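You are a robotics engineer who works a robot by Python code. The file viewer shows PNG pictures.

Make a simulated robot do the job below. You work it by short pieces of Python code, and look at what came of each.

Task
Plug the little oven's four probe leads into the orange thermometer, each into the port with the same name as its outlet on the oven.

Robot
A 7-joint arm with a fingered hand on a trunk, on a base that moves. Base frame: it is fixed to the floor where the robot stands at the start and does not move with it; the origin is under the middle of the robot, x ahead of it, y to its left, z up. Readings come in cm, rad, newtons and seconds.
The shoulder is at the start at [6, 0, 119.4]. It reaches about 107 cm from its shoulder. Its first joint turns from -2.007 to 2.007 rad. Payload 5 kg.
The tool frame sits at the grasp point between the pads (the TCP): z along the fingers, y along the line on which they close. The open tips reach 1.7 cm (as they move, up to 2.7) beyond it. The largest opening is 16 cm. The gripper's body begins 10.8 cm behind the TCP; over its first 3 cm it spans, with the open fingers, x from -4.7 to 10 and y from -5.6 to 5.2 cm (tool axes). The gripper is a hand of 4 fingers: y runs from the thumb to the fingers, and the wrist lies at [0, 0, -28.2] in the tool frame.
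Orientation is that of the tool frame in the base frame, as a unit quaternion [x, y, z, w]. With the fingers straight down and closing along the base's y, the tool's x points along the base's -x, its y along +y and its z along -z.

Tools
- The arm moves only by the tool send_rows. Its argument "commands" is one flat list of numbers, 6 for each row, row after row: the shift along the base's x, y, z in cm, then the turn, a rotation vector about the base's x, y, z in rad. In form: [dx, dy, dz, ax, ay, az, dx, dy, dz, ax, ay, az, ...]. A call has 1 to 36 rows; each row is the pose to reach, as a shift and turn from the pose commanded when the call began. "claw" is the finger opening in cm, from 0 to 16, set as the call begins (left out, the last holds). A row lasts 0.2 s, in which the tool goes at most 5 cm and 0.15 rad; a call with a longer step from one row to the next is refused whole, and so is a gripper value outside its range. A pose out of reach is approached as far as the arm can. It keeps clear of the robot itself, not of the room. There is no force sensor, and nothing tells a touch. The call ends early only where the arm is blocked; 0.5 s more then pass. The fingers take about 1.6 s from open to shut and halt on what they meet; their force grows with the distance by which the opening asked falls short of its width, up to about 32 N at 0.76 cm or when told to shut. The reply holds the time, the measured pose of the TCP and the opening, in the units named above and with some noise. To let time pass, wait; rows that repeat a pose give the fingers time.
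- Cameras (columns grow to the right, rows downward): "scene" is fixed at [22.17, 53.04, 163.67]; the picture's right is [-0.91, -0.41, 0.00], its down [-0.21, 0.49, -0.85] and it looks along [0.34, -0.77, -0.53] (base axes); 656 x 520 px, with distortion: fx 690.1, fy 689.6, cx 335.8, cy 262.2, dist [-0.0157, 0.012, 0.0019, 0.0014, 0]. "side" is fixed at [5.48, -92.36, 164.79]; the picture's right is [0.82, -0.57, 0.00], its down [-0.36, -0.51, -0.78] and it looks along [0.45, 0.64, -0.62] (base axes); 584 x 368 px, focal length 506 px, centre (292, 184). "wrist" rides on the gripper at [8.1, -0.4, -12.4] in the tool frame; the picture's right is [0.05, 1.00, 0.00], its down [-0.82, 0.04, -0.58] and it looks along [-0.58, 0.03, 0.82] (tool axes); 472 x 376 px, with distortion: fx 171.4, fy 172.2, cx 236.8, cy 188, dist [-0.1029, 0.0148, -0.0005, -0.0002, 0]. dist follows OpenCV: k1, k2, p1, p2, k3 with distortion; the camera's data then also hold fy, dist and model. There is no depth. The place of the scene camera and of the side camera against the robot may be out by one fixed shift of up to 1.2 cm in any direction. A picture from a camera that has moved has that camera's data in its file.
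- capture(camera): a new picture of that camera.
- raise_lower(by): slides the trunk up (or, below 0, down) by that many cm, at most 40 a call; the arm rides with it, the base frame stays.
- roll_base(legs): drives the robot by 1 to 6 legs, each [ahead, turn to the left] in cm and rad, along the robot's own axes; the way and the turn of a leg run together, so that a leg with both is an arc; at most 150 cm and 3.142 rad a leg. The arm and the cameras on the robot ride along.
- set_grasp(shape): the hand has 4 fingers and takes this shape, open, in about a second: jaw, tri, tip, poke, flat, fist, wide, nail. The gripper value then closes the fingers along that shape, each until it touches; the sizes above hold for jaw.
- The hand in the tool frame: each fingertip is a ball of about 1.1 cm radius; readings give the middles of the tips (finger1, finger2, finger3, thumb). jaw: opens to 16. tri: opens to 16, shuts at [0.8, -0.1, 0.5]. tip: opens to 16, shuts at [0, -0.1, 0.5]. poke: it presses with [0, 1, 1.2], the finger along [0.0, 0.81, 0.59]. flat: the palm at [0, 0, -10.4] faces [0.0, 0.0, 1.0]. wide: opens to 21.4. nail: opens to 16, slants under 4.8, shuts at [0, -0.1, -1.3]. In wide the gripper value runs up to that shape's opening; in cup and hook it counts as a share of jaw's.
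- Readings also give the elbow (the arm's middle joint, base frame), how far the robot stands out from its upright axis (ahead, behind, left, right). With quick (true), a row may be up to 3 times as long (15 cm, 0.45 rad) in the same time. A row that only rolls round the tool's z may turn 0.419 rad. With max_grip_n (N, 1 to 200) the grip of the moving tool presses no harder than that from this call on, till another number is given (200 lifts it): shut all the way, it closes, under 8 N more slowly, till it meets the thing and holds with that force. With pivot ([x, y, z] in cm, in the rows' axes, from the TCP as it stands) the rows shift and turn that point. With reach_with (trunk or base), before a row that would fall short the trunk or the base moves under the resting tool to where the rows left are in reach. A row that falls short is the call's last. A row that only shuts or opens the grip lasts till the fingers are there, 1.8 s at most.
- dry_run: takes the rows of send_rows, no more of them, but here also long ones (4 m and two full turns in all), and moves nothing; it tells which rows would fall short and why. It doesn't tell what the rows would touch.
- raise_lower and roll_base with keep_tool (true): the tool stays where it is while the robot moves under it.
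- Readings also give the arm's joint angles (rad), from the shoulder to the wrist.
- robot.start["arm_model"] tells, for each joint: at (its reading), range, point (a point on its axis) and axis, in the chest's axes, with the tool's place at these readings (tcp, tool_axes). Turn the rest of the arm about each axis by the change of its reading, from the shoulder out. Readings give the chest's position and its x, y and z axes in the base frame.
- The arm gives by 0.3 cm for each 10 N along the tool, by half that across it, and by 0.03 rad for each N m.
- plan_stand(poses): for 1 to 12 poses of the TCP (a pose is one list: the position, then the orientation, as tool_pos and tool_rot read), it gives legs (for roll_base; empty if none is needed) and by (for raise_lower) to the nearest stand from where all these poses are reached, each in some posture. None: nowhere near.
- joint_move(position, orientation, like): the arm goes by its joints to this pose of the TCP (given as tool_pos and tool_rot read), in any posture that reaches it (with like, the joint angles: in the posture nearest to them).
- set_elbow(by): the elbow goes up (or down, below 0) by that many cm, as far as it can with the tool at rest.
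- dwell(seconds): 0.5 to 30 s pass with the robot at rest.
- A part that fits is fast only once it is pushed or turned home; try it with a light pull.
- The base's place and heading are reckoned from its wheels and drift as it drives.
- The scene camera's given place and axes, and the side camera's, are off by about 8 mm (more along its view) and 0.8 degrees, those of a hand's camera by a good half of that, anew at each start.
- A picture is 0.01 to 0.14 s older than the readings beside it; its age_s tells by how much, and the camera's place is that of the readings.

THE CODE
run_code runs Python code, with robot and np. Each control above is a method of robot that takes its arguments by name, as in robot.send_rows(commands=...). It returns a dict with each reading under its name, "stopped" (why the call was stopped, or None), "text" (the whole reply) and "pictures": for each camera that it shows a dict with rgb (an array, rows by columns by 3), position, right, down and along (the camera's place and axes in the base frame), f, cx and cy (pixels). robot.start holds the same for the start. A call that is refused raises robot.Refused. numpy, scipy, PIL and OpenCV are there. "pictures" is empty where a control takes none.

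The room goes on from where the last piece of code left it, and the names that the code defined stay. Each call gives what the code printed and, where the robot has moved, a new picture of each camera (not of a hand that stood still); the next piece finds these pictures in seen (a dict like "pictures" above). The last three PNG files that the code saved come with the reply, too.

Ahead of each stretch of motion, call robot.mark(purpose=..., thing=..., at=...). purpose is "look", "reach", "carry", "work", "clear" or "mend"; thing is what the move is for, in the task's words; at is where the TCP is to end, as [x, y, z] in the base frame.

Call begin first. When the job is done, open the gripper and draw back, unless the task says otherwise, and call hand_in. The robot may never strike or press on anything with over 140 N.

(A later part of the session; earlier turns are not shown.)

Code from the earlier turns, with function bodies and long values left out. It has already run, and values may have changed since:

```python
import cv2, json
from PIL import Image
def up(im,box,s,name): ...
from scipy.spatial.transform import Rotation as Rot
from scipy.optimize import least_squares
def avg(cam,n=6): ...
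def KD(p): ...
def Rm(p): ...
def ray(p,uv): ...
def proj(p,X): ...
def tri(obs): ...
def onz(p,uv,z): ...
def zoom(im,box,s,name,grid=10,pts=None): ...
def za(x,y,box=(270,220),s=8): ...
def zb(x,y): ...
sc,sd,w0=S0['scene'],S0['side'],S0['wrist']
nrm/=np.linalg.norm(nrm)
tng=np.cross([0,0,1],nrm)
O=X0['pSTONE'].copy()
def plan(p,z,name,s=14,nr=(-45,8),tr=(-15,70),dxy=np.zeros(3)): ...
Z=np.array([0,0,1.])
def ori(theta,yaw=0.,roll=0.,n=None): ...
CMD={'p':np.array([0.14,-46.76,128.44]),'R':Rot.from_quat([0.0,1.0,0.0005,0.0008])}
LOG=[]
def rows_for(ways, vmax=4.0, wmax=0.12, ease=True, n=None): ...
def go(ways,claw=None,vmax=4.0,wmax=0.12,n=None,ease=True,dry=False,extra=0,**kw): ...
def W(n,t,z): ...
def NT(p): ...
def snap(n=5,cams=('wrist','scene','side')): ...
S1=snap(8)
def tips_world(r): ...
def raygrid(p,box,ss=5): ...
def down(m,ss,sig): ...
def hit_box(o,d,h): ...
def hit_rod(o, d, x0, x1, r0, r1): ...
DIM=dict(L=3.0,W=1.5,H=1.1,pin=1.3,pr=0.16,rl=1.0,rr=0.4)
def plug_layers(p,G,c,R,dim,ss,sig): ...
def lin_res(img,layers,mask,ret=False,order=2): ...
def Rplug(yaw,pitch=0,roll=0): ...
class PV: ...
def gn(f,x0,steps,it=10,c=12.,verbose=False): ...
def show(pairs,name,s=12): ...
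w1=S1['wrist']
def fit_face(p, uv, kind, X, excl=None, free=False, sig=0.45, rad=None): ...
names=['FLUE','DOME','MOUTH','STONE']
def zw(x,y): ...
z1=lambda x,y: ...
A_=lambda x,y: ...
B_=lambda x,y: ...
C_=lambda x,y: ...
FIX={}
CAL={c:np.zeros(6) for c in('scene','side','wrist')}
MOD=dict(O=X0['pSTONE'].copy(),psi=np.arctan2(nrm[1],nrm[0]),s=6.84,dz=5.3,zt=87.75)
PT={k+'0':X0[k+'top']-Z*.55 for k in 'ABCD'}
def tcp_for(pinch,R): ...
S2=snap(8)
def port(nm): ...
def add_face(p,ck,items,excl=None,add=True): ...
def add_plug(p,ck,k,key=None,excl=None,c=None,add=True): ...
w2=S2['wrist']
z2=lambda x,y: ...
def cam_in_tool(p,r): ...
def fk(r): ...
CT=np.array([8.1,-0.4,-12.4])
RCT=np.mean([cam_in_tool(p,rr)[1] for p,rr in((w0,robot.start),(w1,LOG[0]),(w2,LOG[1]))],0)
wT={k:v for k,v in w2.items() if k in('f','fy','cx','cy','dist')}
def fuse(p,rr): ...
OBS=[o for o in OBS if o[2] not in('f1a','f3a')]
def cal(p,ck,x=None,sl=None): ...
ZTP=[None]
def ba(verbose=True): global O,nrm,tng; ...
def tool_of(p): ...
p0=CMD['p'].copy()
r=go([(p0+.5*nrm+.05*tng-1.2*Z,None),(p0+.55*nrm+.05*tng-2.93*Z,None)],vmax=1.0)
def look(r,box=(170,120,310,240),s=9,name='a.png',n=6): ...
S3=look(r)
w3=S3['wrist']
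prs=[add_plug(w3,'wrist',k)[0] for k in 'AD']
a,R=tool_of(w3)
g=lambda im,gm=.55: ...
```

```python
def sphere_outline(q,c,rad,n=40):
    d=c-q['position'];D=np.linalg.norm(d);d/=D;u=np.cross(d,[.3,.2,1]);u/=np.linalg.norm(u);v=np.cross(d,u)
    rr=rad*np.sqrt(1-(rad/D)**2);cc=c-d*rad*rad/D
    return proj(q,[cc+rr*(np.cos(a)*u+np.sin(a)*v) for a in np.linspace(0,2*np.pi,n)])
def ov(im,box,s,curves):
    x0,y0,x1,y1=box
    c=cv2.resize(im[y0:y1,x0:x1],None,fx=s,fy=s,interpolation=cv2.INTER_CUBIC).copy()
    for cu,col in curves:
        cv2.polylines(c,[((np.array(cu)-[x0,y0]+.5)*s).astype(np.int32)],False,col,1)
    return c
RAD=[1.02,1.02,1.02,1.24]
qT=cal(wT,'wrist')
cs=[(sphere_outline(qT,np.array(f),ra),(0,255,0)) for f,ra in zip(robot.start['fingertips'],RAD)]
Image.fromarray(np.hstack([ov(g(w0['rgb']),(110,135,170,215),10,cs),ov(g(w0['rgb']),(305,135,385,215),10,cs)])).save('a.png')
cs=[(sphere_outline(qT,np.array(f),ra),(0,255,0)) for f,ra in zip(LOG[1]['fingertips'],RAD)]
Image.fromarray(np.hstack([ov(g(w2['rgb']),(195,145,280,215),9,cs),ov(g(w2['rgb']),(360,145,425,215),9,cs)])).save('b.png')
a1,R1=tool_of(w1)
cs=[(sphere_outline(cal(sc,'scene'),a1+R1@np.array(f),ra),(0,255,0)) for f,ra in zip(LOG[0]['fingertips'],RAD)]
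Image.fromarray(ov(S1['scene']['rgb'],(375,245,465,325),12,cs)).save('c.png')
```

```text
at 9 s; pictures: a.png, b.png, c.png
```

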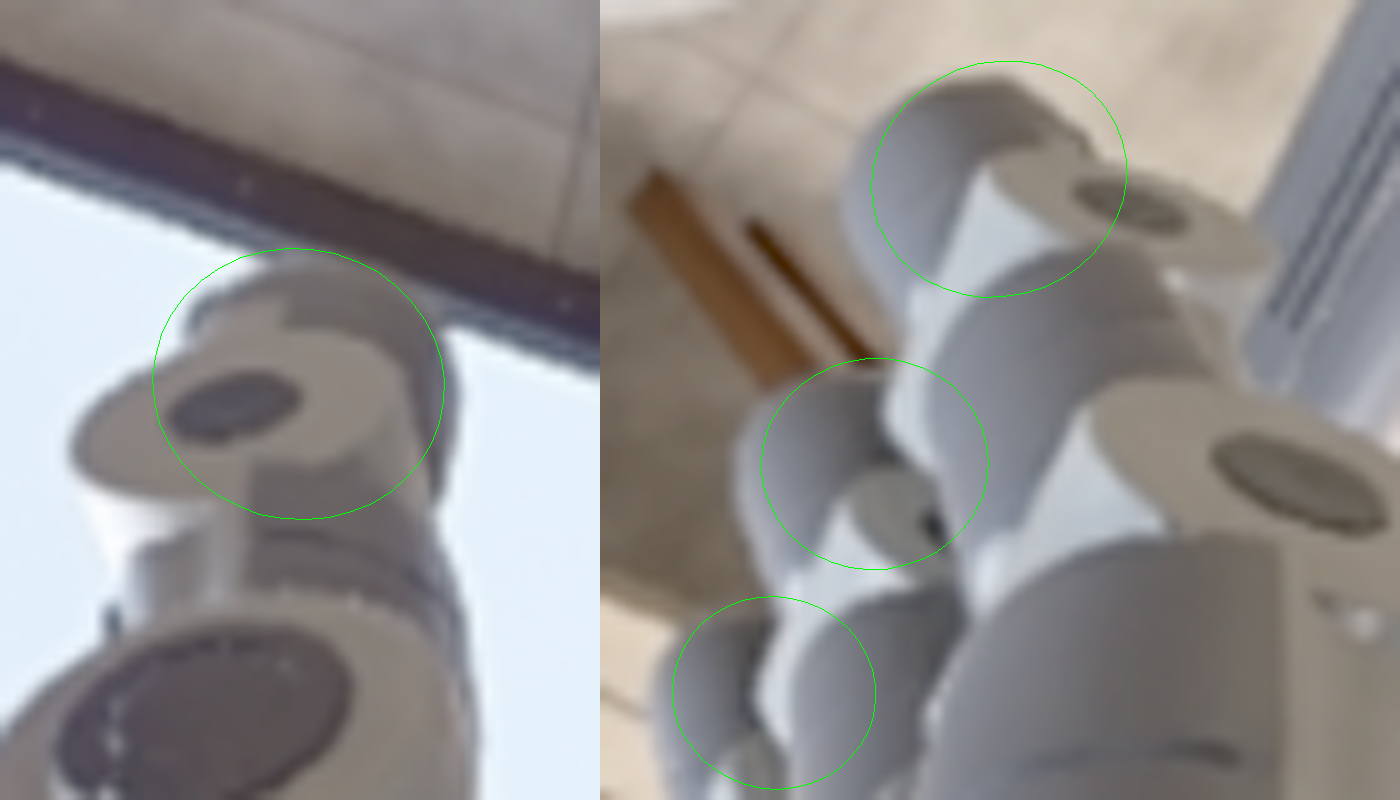

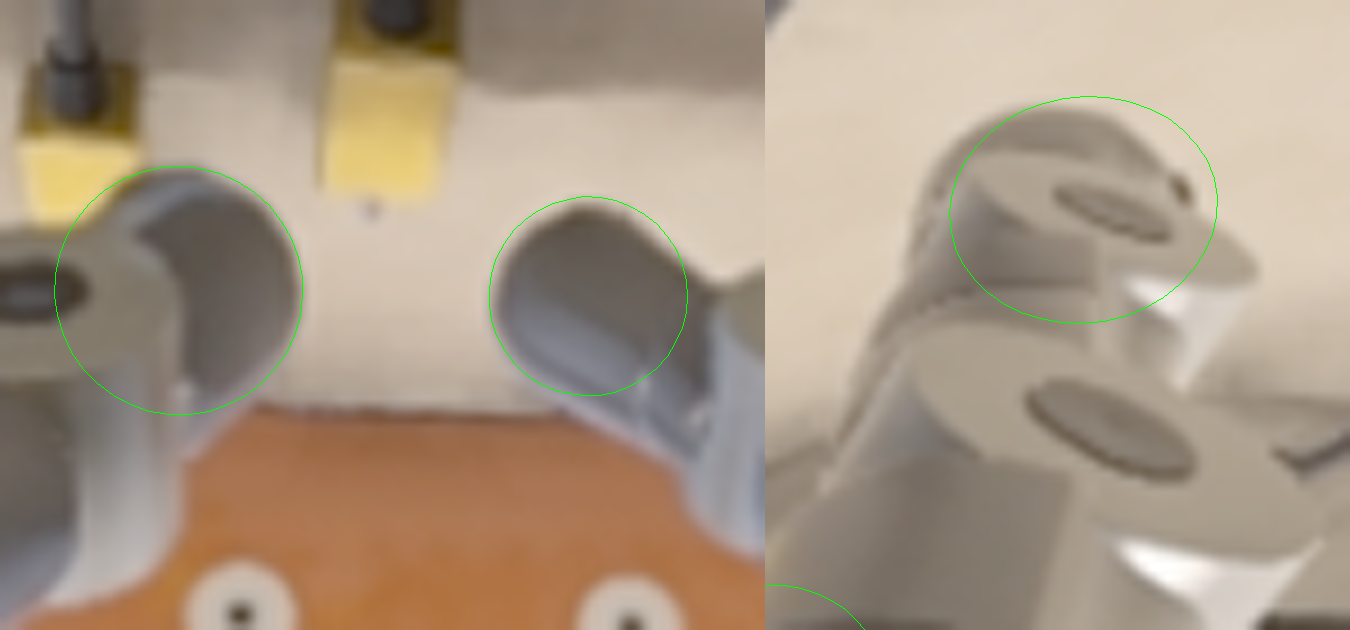

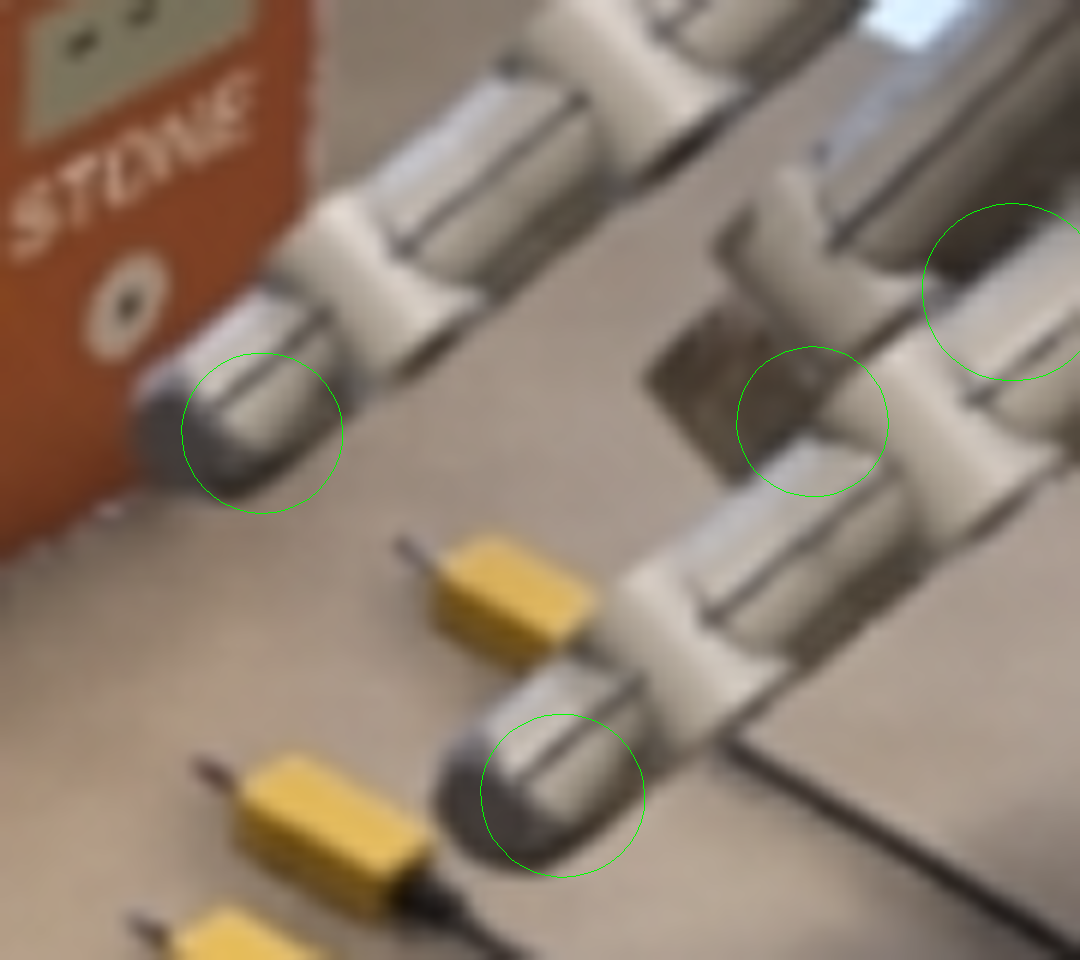

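```python
ims=[]
for S,p,rr,box in((S1,w1,LOG[0],(375,250,455,325)),(S2,w2,LOG[1],(328,295,408,370)),(S3,w3,LOG[2],(325,305,405,380))):
    a1,R1=tool_of(p);al=np.array(cal(p,'wrist')['along']);cs=[]
    for off,col in((0.7,(0,255,0)),):
        for i in (0,2):
            f=np.array(rr['fingertips'][i]);c=a1+R1@f+off*al
            cs.append((sphere_outline(cal(sc,'scene'),c,.95),col))
    ims.append(ov(S['scene']['rgb'],box,8,cs))
Image.fromarray(np.hstack(ims[:2])).save('a.png')
a1,R1=tool_of(w3);al=np.array(cal(w3,'wrist')['along'])
Image.fromarray(ov(g(S3['scene']['rgb'],.8),(325,305,405,385),14,cs)).save('b.png')
# did C move?
for nm,p in(('before',S2['side']),('now',S3['side'])):
    ex=np.zeros(p['rgb'].shape[:2],bool);ex[:, :357]=True
    print(nm);add_plug(p,'side','C',excl=ex,add=False)
Image.fromarray(np.hstack([ov(g(w['rgb']),(180,140,260,200),9,[]) for w in(w2,w3)])).save('c.png')
```

```text
before
C0 [-8.799  4.888 88.462] yaw rel -3.0 8.5
now
C0 [-8.745  4.737 88.462] yaw rel -1.9 8.7
at 9 s; pictures: a.png, b.png, c.png
```

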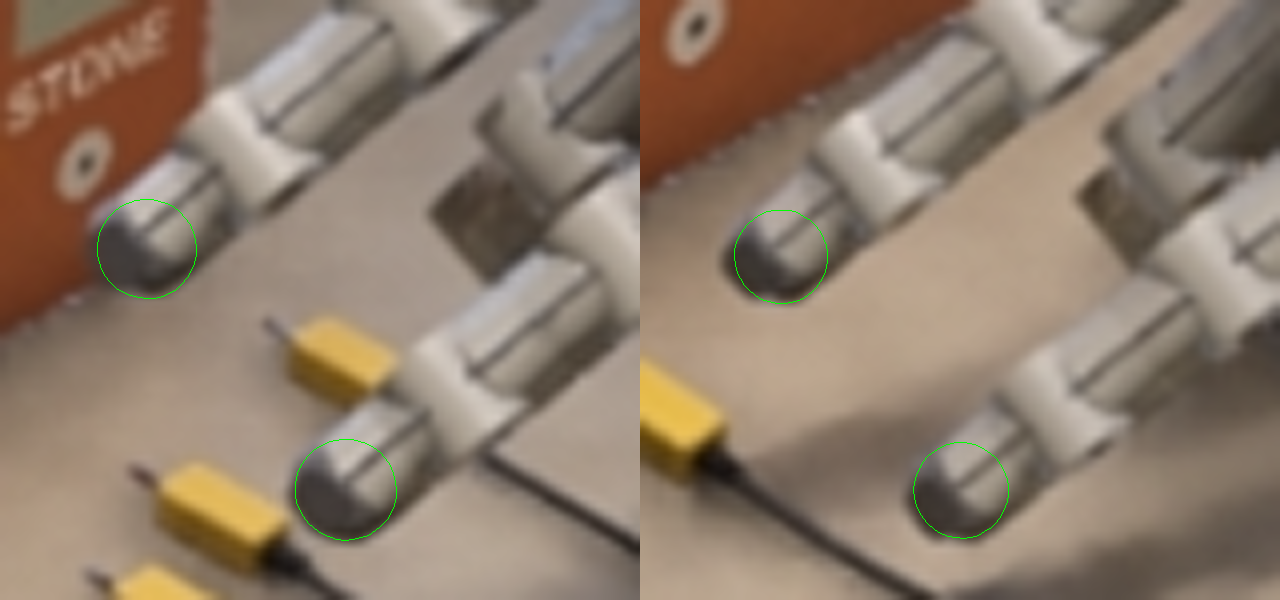

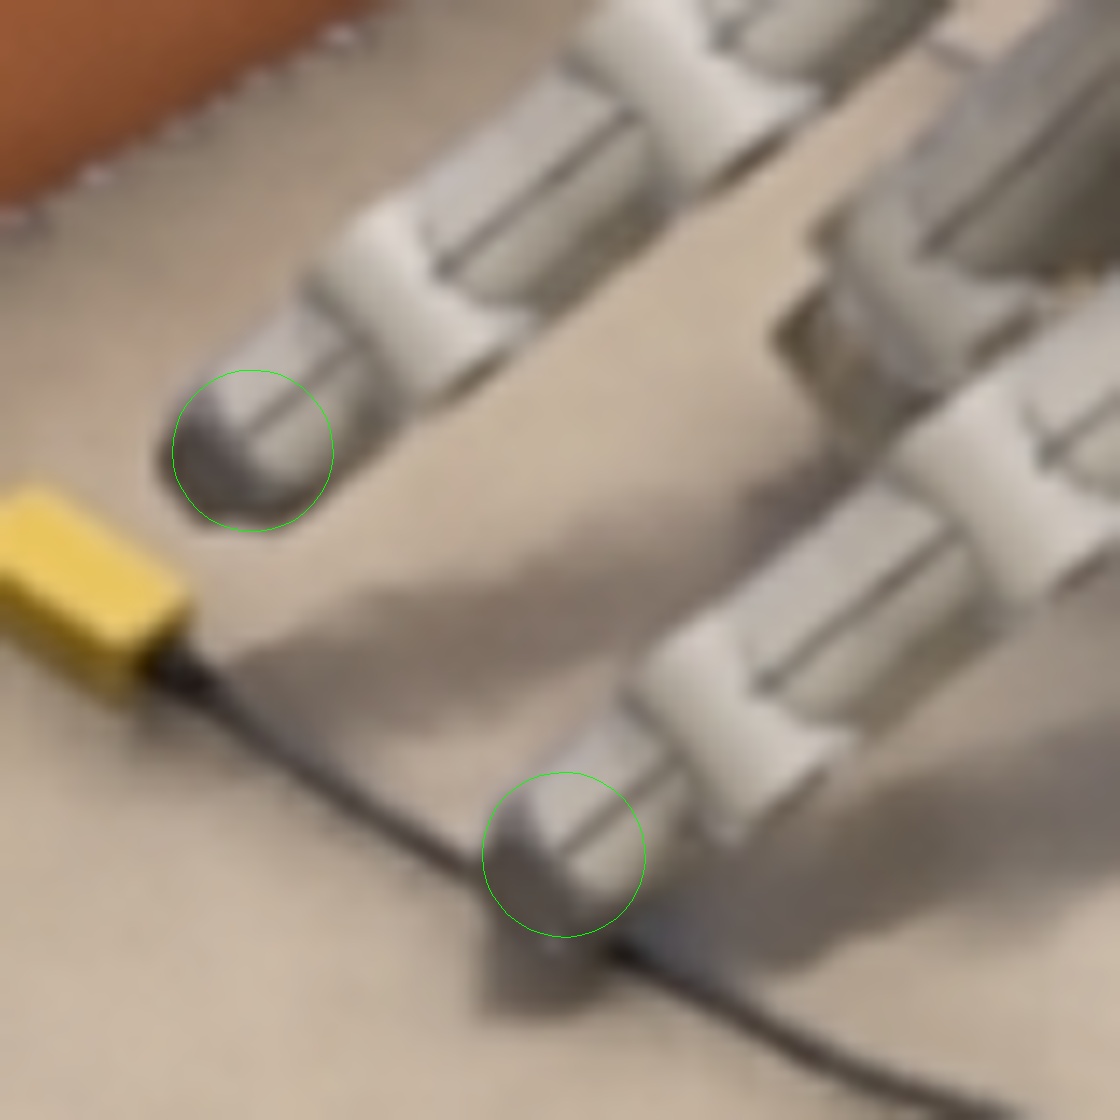

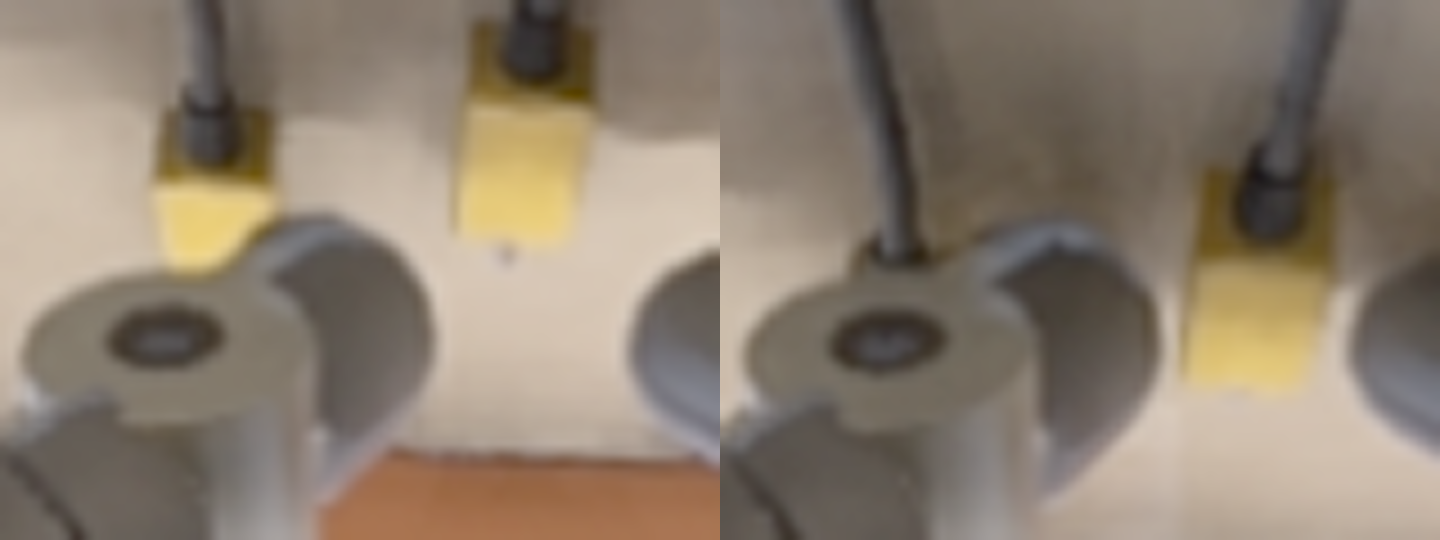

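```python
TIE=[]  # (wrist view, tool point, camkey, pic, uv, sigma)
for p,rr in((w1,LOG[0]),(w2,LOG[1]),(w3,LOG[2])):
    a1,R1=tool_of(p);al=np.array(cal(p,'wrist')['along'])
    for i in(0,2):
        f=np.array(rr['fingertips'][i]);TIE.append((p,f,'scene',sc,proj(cal(sc,'scene'),a1+R1@f+.78*al)[0],.6))
FS=[0.]
_cal=cal
def cal(p,ck,x=None,sl=None,fs=None):
    q=_cal(p,ck,x,sl)
    if ck=='wrist':
        k=1+(FS[0] if fs is None else fs);q['f']=p['f']*k;q['fy']=p['fy']*k
    return q
def ba(verbose=True,fsig=.01):
    global nrm,tng,O
    pk=sorted({o[2] for o in OBS if o[2] in PT})
    groups={}
    for o in OBS: groups.setdefault(id(o[1]),[]).append(o)
    sv=[g[0][1] for g in groups.values() if 'slack' in g[0][1]];si={id(p):i for i,p in enumerate(sv)}
    n0=25+3*len(pk)
    x0=np.r_[CAL['scene'],CAL['side'],CAL['wrist'],MOD['O'],MOD['psi'],MOD['s'],MOD['dz'],MOD['zt'],np.concatenate([PT[k] for k in pk]),np.concatenate([p['slack'] for p in sv]),FS[0]]
    def unpack(x):
        C={'scene':x[:6],'side':x[6:12],'wrist':x[12:18]};O_=x[18:21];psi,s,dz,zt=x[21:25]
        t=np.array([-np.sin(psi),np.cos(psi),0]);P=dict(FIX)
        for i,nm in enumerate(names):
            P['p'+nm]=O_+(3-i)*s*t;P['d%d'%(i+1)]=P['p'+nm]+dz*Z
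        for i,k in enumerate(pk):P[k]=x[25+3*i:28+3*i]
        return C,P,zt,x[n0:-1].reshape(-1,6)
    def f(x,rep=False):
        C,P,zt,SL=unpack(x);r=[];Q={}
        for i,g in groups.items():
            q=Q[i]=cal(g[0][1],g[0][0],C[g[0][0]],SL[si[i]] if i in si else None,x[-1]);uv=proj(q,[P[o[2]] for o in g])
            e=uv-np.array([o[3] for o in g]);r.append((e/np.array([o[4] for o in g])[:,None]).ravel())
            if rep: print(g[0][0],' '.join('%s(%.1f,%.1f)'%(o[2],*ee) for o,ee in zip(g,e)),SL[si[i]][:3] if i in si else '')
        t=Q[id(wT)]
        for p,fp,ck,pic,uv,sg in TIE:
            q=Q[id(p)];X=q['position']+Rm(q).T@Rm(t)@(fp-t['position']);e=proj(Q[id(pic)],X)[0]-uv;r.append(e/sg)
            if rep: print('tie',e,end=' ')
        for c in('scene','side'): r+=[C[c][:3]/.9,C[c][3:]/np.radians(.6)]
        r+=[C['wrist'][:3]/[.35,.35,.8],C['wrist'][3:]/np.radians(.5),(SL[:,:3]/.06).ravel(),(SL[:,3:]/.001).ravel(),[x[-1]/fsig]]
        for k in pk:
            if k[0] in'ABCD': r.append([(P[k][2]-zt-DIM['H']/2)/.02])
            elif k[0]=='x': r.append([(P[k][2]-zt-.35)/.15])
        if ZTP[0]: r.append([(zt-ZTP[0][0])/ZTP[0][1]])
        return np.concatenate(r)
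    s=least_squares(f,x0,loss='soft_l1',f_scale=1.5,x_scale='jac',max_nfev=25);x=s.x
    C,P,zt,SL=unpack(x);CAL.update({k:v.copy() for k,v in C.items()});FS[0]=x[-1]
    MOD.update(O=x[18:21].copy(),psi=x[21],s=x[22],dz=x[23],zt=x[24]);PT.update({k:P[k].copy() for k in pk})
    for p,v in zip(sv,SL): p['slack']=v.copy()
    O=MOD['O'];nrm=np.array([np.cos(x[21]),np.sin(x[21]),0]);tng=np.cross(Z,nrm)
    sdv=np.sqrt(np.diag(np.linalg.inv(s.jac.T@s.jac)))
    if verbose: f(x,True)
    print('cost',s.cost,'fs',FS,sdv[-1],{k:np.r_[v[:3],np.degrees(v[3:])] for k,v in CAL.items()});print(MOD,np.degrees(x[21]),'port height',O[2]-x[24]);print('sd',sdv[12:25])
    for k in pk:
        if k[0] in 'ABCD':print(k,NT(PT[k]))
ba(True,.02)
def H(p): 
    v=NT(p);v[2]-=MOD['zt'];return v
for p,rr in((w2,LOG[1]),(w3,LOG[2])):
    a,R=tool_of(p);print(H(a),H(rr['tool_pos']),[H(a+R@np.array(f)) for f in rr['fingertips']])
print(H(CMD['p']))
```

```text
scene pFLUE(-0.0,0.1) d1(0.0,-0.0) pDOME(-0.0,-0.0) d2(0.1,0.0) pMOUTH(-0.0,0.0) d3(0.0,0.0) pSTONE(-0.1,-0.0) d4(-0.0,-0.0) A0(0.1,0.1) B0(0.1,-0.1) C0(0.0,-0.1) D0(0.1,0.0) x1(-0.8,-0.3) x2(-0.7,-0.0) x3(-0.4,0.1) x4(-0.6,-0.2) x5(0.2,0.4) x6(-0.1,-0.0) x7(-0.1,-0.0) x8(-0.1,0.1) x9(-0.1,0.0) 
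side pFLUE(0.1,-0.0) pDOME(0.0,-0.0) d2(0.1,0.2) pMOUTH(-0.1,-0.1) d3(-0.0,0.1) pSTONE(-0.0,-0.0) d4(-0.0,0.2) A0(0.0,-0.2) B0(0.1,-0.2) C0(0.0,-0.0) D0(0.1,-0.1) x1(-0.8,0.0) x2(-0.5,-0.1) x3(-0.9,0.0) x4(-0.4,0.1) x5(0.0,0.0) x6(-0.1,0.3) x7(-0.1,0.2) x8(-0.0,0.5) x9(-0.0,0.4) 
wrist pFLUE(0.1,0.1) d1(0.0,0.1) pDOME(-0.1,-0.1) d2(-0.1,-0.0) pMOUTH(0.1,0.1) d3(-0.1,-0.0) pSTONE(0.1,-0.1) d4(-0.0,-0.0) x1(-0.2,-0.2) x2(-0.3,0.1) x3(-0.0,-0.0) x4(-0.2,0.1) [-0.008 -0.019  0.007]
wrist pMOUTH(0.0,0.1) d3(-0.0,0.0) pFLUE(0.0,0.1) A0(0.0,0.0) B0(0.1,0.0) C0(0.0,-0.0) D0(0.0,-0.2) x1(-0.2,-0.1) x2(-0.2,-0.2) x3(-0.3,-0.0) x4(-0.1,-0.2) x5(-0.1,0.2) [ 0.026 -0.028 -0.001]
wrist f2a(-0.6,0.1) tha(1.0,0.3) f2b(-1.2,-0.2) thb(1.1,0.1) 
wrist pMOUTH(0.0,0.0) pDOME(-0.0,-0.0) d2(0.0,-0.0) d3(0.0,0.1) A0(-0.1,0.0) B0(-0.0,-0.2) D0(-0.1,0.2) [0.005 0.05  0.005]
wrist pMOUTH(-0.0,-0.0) pDOME(0.0,-0.0) d2(0.0,0.0) d3(-0.1,0.0) A0(0.0,0.0) D0(0.1,-0.0) [-0.02   0.006 -0.005]
tie [ 0.105 -0.049] tie [ 0.131 -0.228] tie [0.101 0.157] tie [ 0.13  -0.016] tie [0.111 0.189] tie [0.139 0.016] cost 24.20432084425277 fs [np.float64(-0.0015210775552802502)] 0.004213880495858458 {'scene': array([-0.403,  0.967,  0.844, -0.76 ,  0.029,  0.753]), 'side': array([-0.517,  0.479,  0.104, -0.012,  0.309, -0.032]), 'wrist': array([-0.337,  0.009, -1.103,  0.722, -0.279,  0.359])}
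{'O': array([ 59.661, -53.726,  92.359]), 'psi': np.float64(-0.36240008317180855), 's': np.float64(6.8332925170875765), 'dz': np.float64(5.187746599065493), 'zt': np.float64(88.16905640891827)} -20.76399526093464 port height 4.190247717021066
sd [0.057 0.055 0.132 0.002 0.002 0.001 0.093 0.089 0.074 0.003 0.026 0.023 0.072]
A0 [-6.416 21.134 88.75 ]
B0 [-10.728   8.651  88.754]
C0 [-8.807  4.905 88.75 ]
D0 [-7.019 -1.932 88.752]
[-11.813   8.833   4.106] [-11.886   8.783   4.041] [array([-15.183,  21.343,   4.02 ]), array([-11.458,  10.76 ,   3.598]), array([-10.037,  21.308,   7.087]), array([-11.614,   6.587,   3.8  ])]
[-11.146   8.693   1.788] [-11.173   8.764   1.831] [array([-14.53 ,  21.196,   1.526]), array([-10.79 ,  10.614,   1.258]), array([-9.403, 21.206,  4.624]), array([-11.02 ,   6.523,   1.464])]
[-11.338   8.876   1.12 ]
at 9 s; pictures: none, as the robot has not moved
```

```python
def WH(n,t,h): return W(n,t,MOD['zt']+h)
robot.mark(purpose='mend',thing='MOUTH lead plug',at=[float(x) for x in WH(-11.95,8.75,1.45)])
r=go([(WH(-11.45,8.85,1.95),None),(WH(-11.9,8.77,1.9),None),(WH(-11.95,8.75,1.45),None)],vmax=.6)
S4=look(r);w4=S4['wrist']
def relocate(p,items,plugs=()):
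    # adjust only this view's slack on the known face features
    obs=[];q=cal(p,'wrist')
    for key in items:
        X=port(key[1:]) if key[0]=='p' else port(names[int(key[1])-1])+MOD['dz']*Z
        u,x,e=fit_face(q,proj(q,X)[0],'ring' if key[0]=='p' else 'disp',X,free=True)
        print(key,x,round(e,1));obs.append((X,u))
    def f(s):
        q=cal(p,'wrist',None,s);return np.r_[((proj(q,[o[0] for o in obs])-[o[1] for o in obs])/.15).ravel(),s[:3]/.07,s[3:]/.001]
    p['slack']=least_squares(f,np.zeros(6),x_scale=[.1]*3+[.001]*3).x
    a,R=tool_of(p);print('slack',p['slack'],'tcp',H(a),'cmd',H(CMD['p']),'tips',[H(a+R@np.array(f)) for f in p['rd']['fingertips']])
relocate(w4,['pMOUTH','pDOME','d2','d3'])
```

```text
rows 5 t 10.1 stopped None pos [51.63, -41.55, 90.03] err(n,t,z) [ 0.124 -0.212  0.411] rot err [-0.008  0.002 -0.001] open 2.01 tips [[2.97, 12.52, -1.51], [-0.04, 1.92, 0.64], [-3.02, 12.5, -1.51], [-0.02, -2.19, 0.44]]
pMOUTH [-0.009 -0.024  0.925  0.249] 4.1
pDOME [-0.021 -0.022  0.92   0.258] 4.3
d2 [-0.016 -0.028  2.743  1.186] 10.7
d3 [-0.007 -0.031  2.711  1.191] 10.2
slack [ 0.01   0.015 -0.027  0.    -0.     0.   ] tcp [-11.886   8.555   1.844] cmd [-11.95   8.75   1.45] tips [array([-15.258,  21.063,   1.663]), array([-11.529,  10.479,   1.325]), array([-10.127,  21.049,   4.754]), array([-11.633,   6.368,   1.467])]
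at 10 s; pictures: scene, wrist, side, a.png
```

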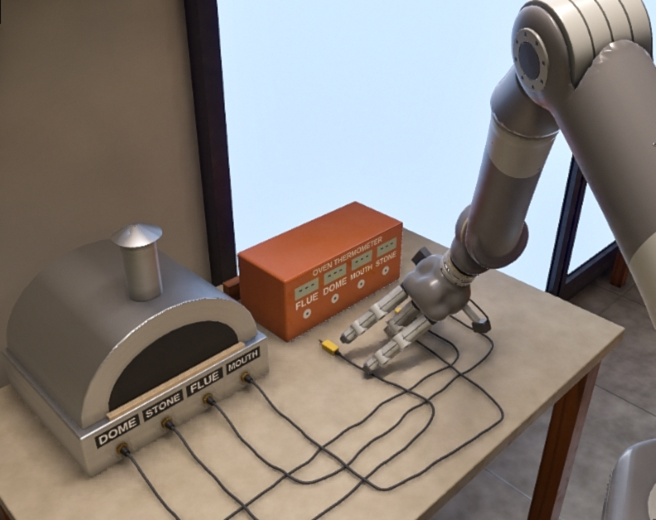

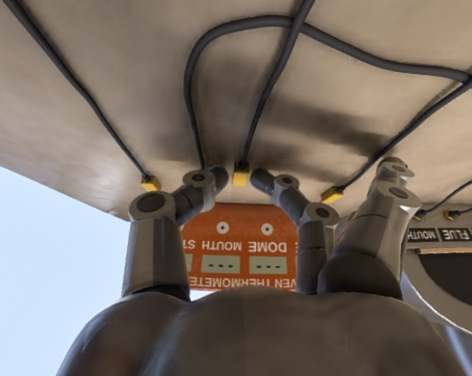

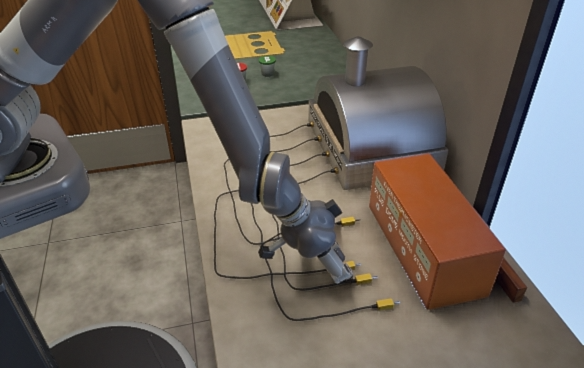

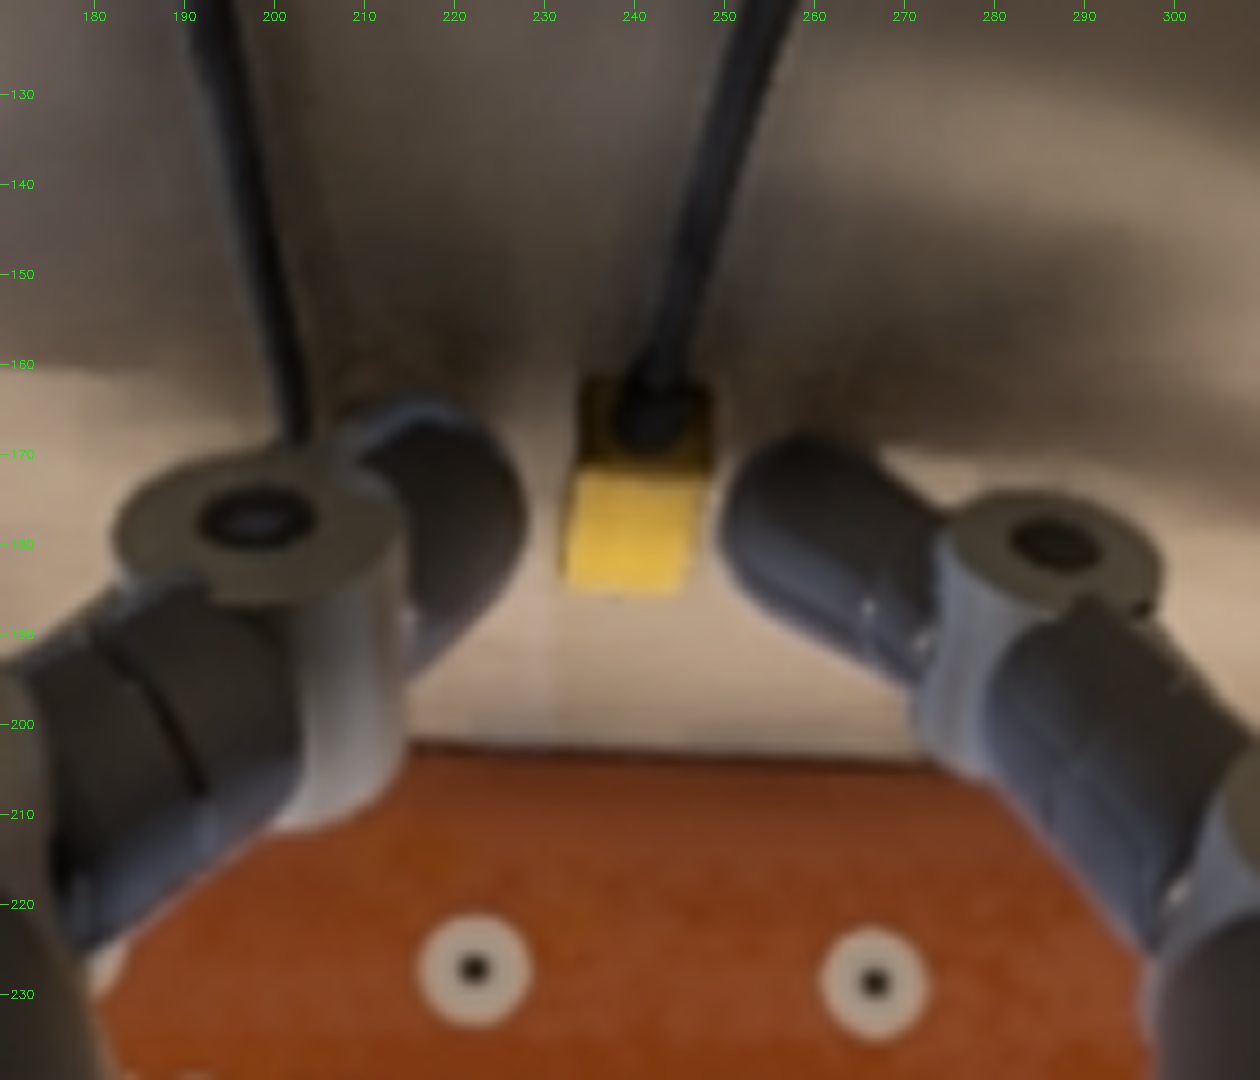

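```python
robot.mark(purpose='reach',thing='MOUTH lead plug',at=[float(x) for x in WH(-11.95,8.75,1.72)])
r=go([(WH(-11.95,8.75,1.72),None)],claw=0,max_grip_n=14,n=2,extra=2)
S5=look(r);w5=S5['wrist']
relocate(w5,['pMOUTH','pDOME','d2','d3'])
```

```text
rows 4 t 11.4 stopped None pos [51.58, -41.48, 89.97] err(n,t,z) [ 0.053 -0.164  0.081] rot err [-0.002  0.001 -0.003] open 1.1 tips [[2.99, 11.73, -0.81], [0.01, 1.37, 0.47], [-2.97, 11.43, -0.64], [0.01, -1.81, 0.38]]
pMOUTH [ 0.074 -0.036  0.927  0.254] 3.9
pDOME [ 0.054 -0.019  0.914  0.263] 4.0
d2 [ 0.053 -0.027  2.725  1.192] 10.1
d3 [ 0.061 -0.051  2.7    1.191] 10.1
slack [-0.053  0.017 -0.038  0.     0.     0.   ] tcp [-11.937   8.623   1.845] cmd [-11.95   8.75   1.72] tips [array([-14.951,  20.356,   1.187]), array([-11.707,  10.   ,   1.46 ]), array([-9.76 , 20.024,  4.117]), array([-11.743,   6.819,   1.484])]
at 11 s; pictures: scene, wrist, side, a.png
```

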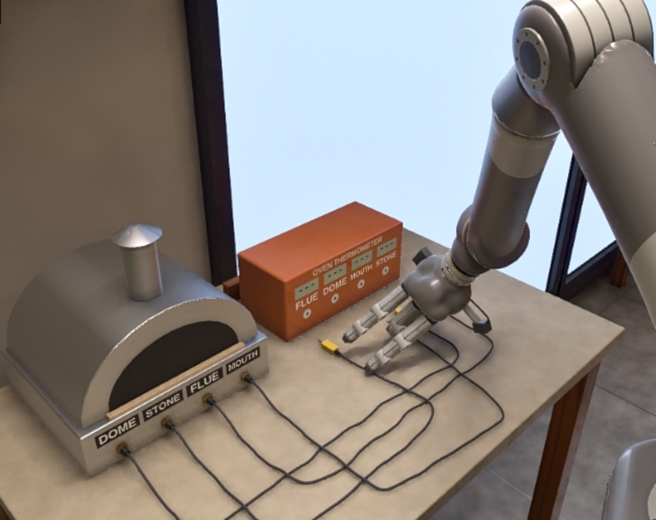

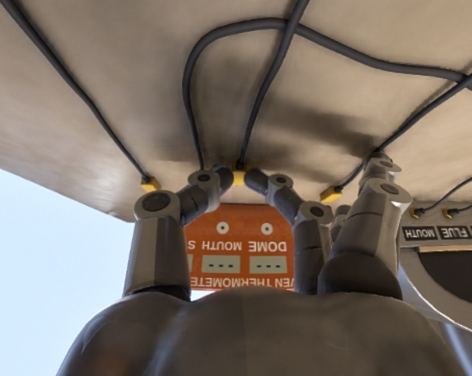

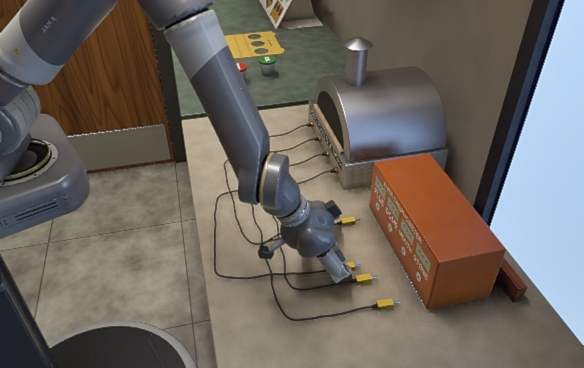

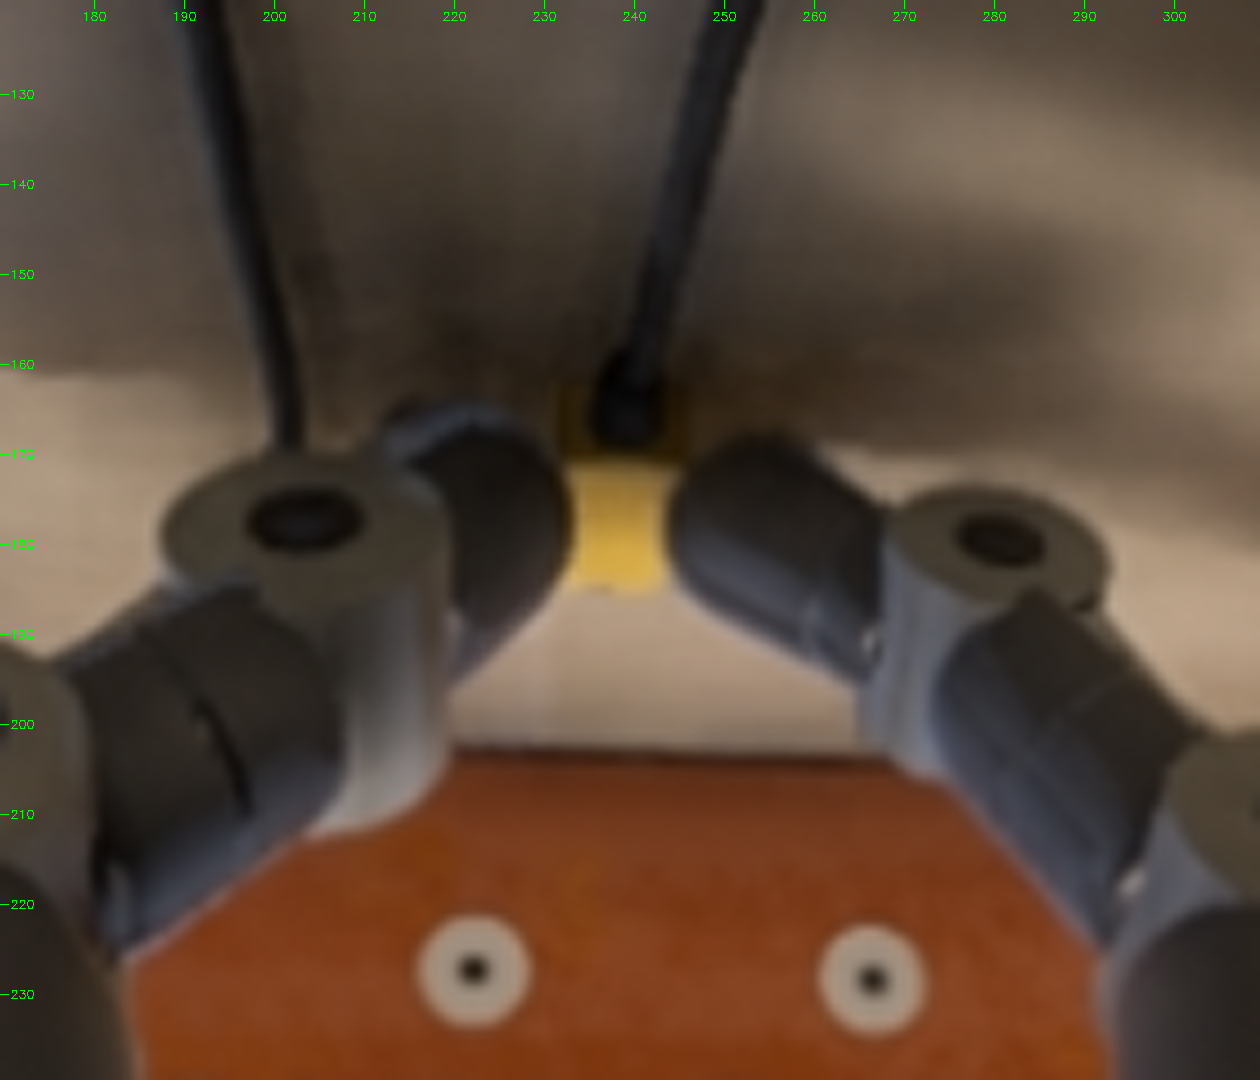

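```python
robot.mark(purpose='carry',thing='MOUTH lead plug',at=[float(x) for x in WH(-4.0,6.9,5.4)])
r=go([(WH(-11.9,8.75,3.2),None),(WH(-9.8,8.2,5.1),None),(WH(-7.0,7.1,5.42),None)],vmax=1.3)
S6=look(r);w6=S6['wrist']
zoom(S6['side']['rgb'],(345,205,435,285),13,'b.png')
zoom(S6['scene']['rgb'],(310,255,420,345),11,'c.png')
```

```text
rows 9 t 13.7 stopped None pos [55.68, -44.54, 93.54] err(n,t,z) [ 0.021  0.078 -0.049] rot err [ 0.     0.    -0.002] open 1.05 tips [[2.95, 9.56, 0.52], [0.0, 1.49, 0.61], [-2.94, 9.43, 0.5], [0.01, -1.81, 0.38]]
at 14 s; pictures: scene, wrist, side, a.png, b.png, c.png
```

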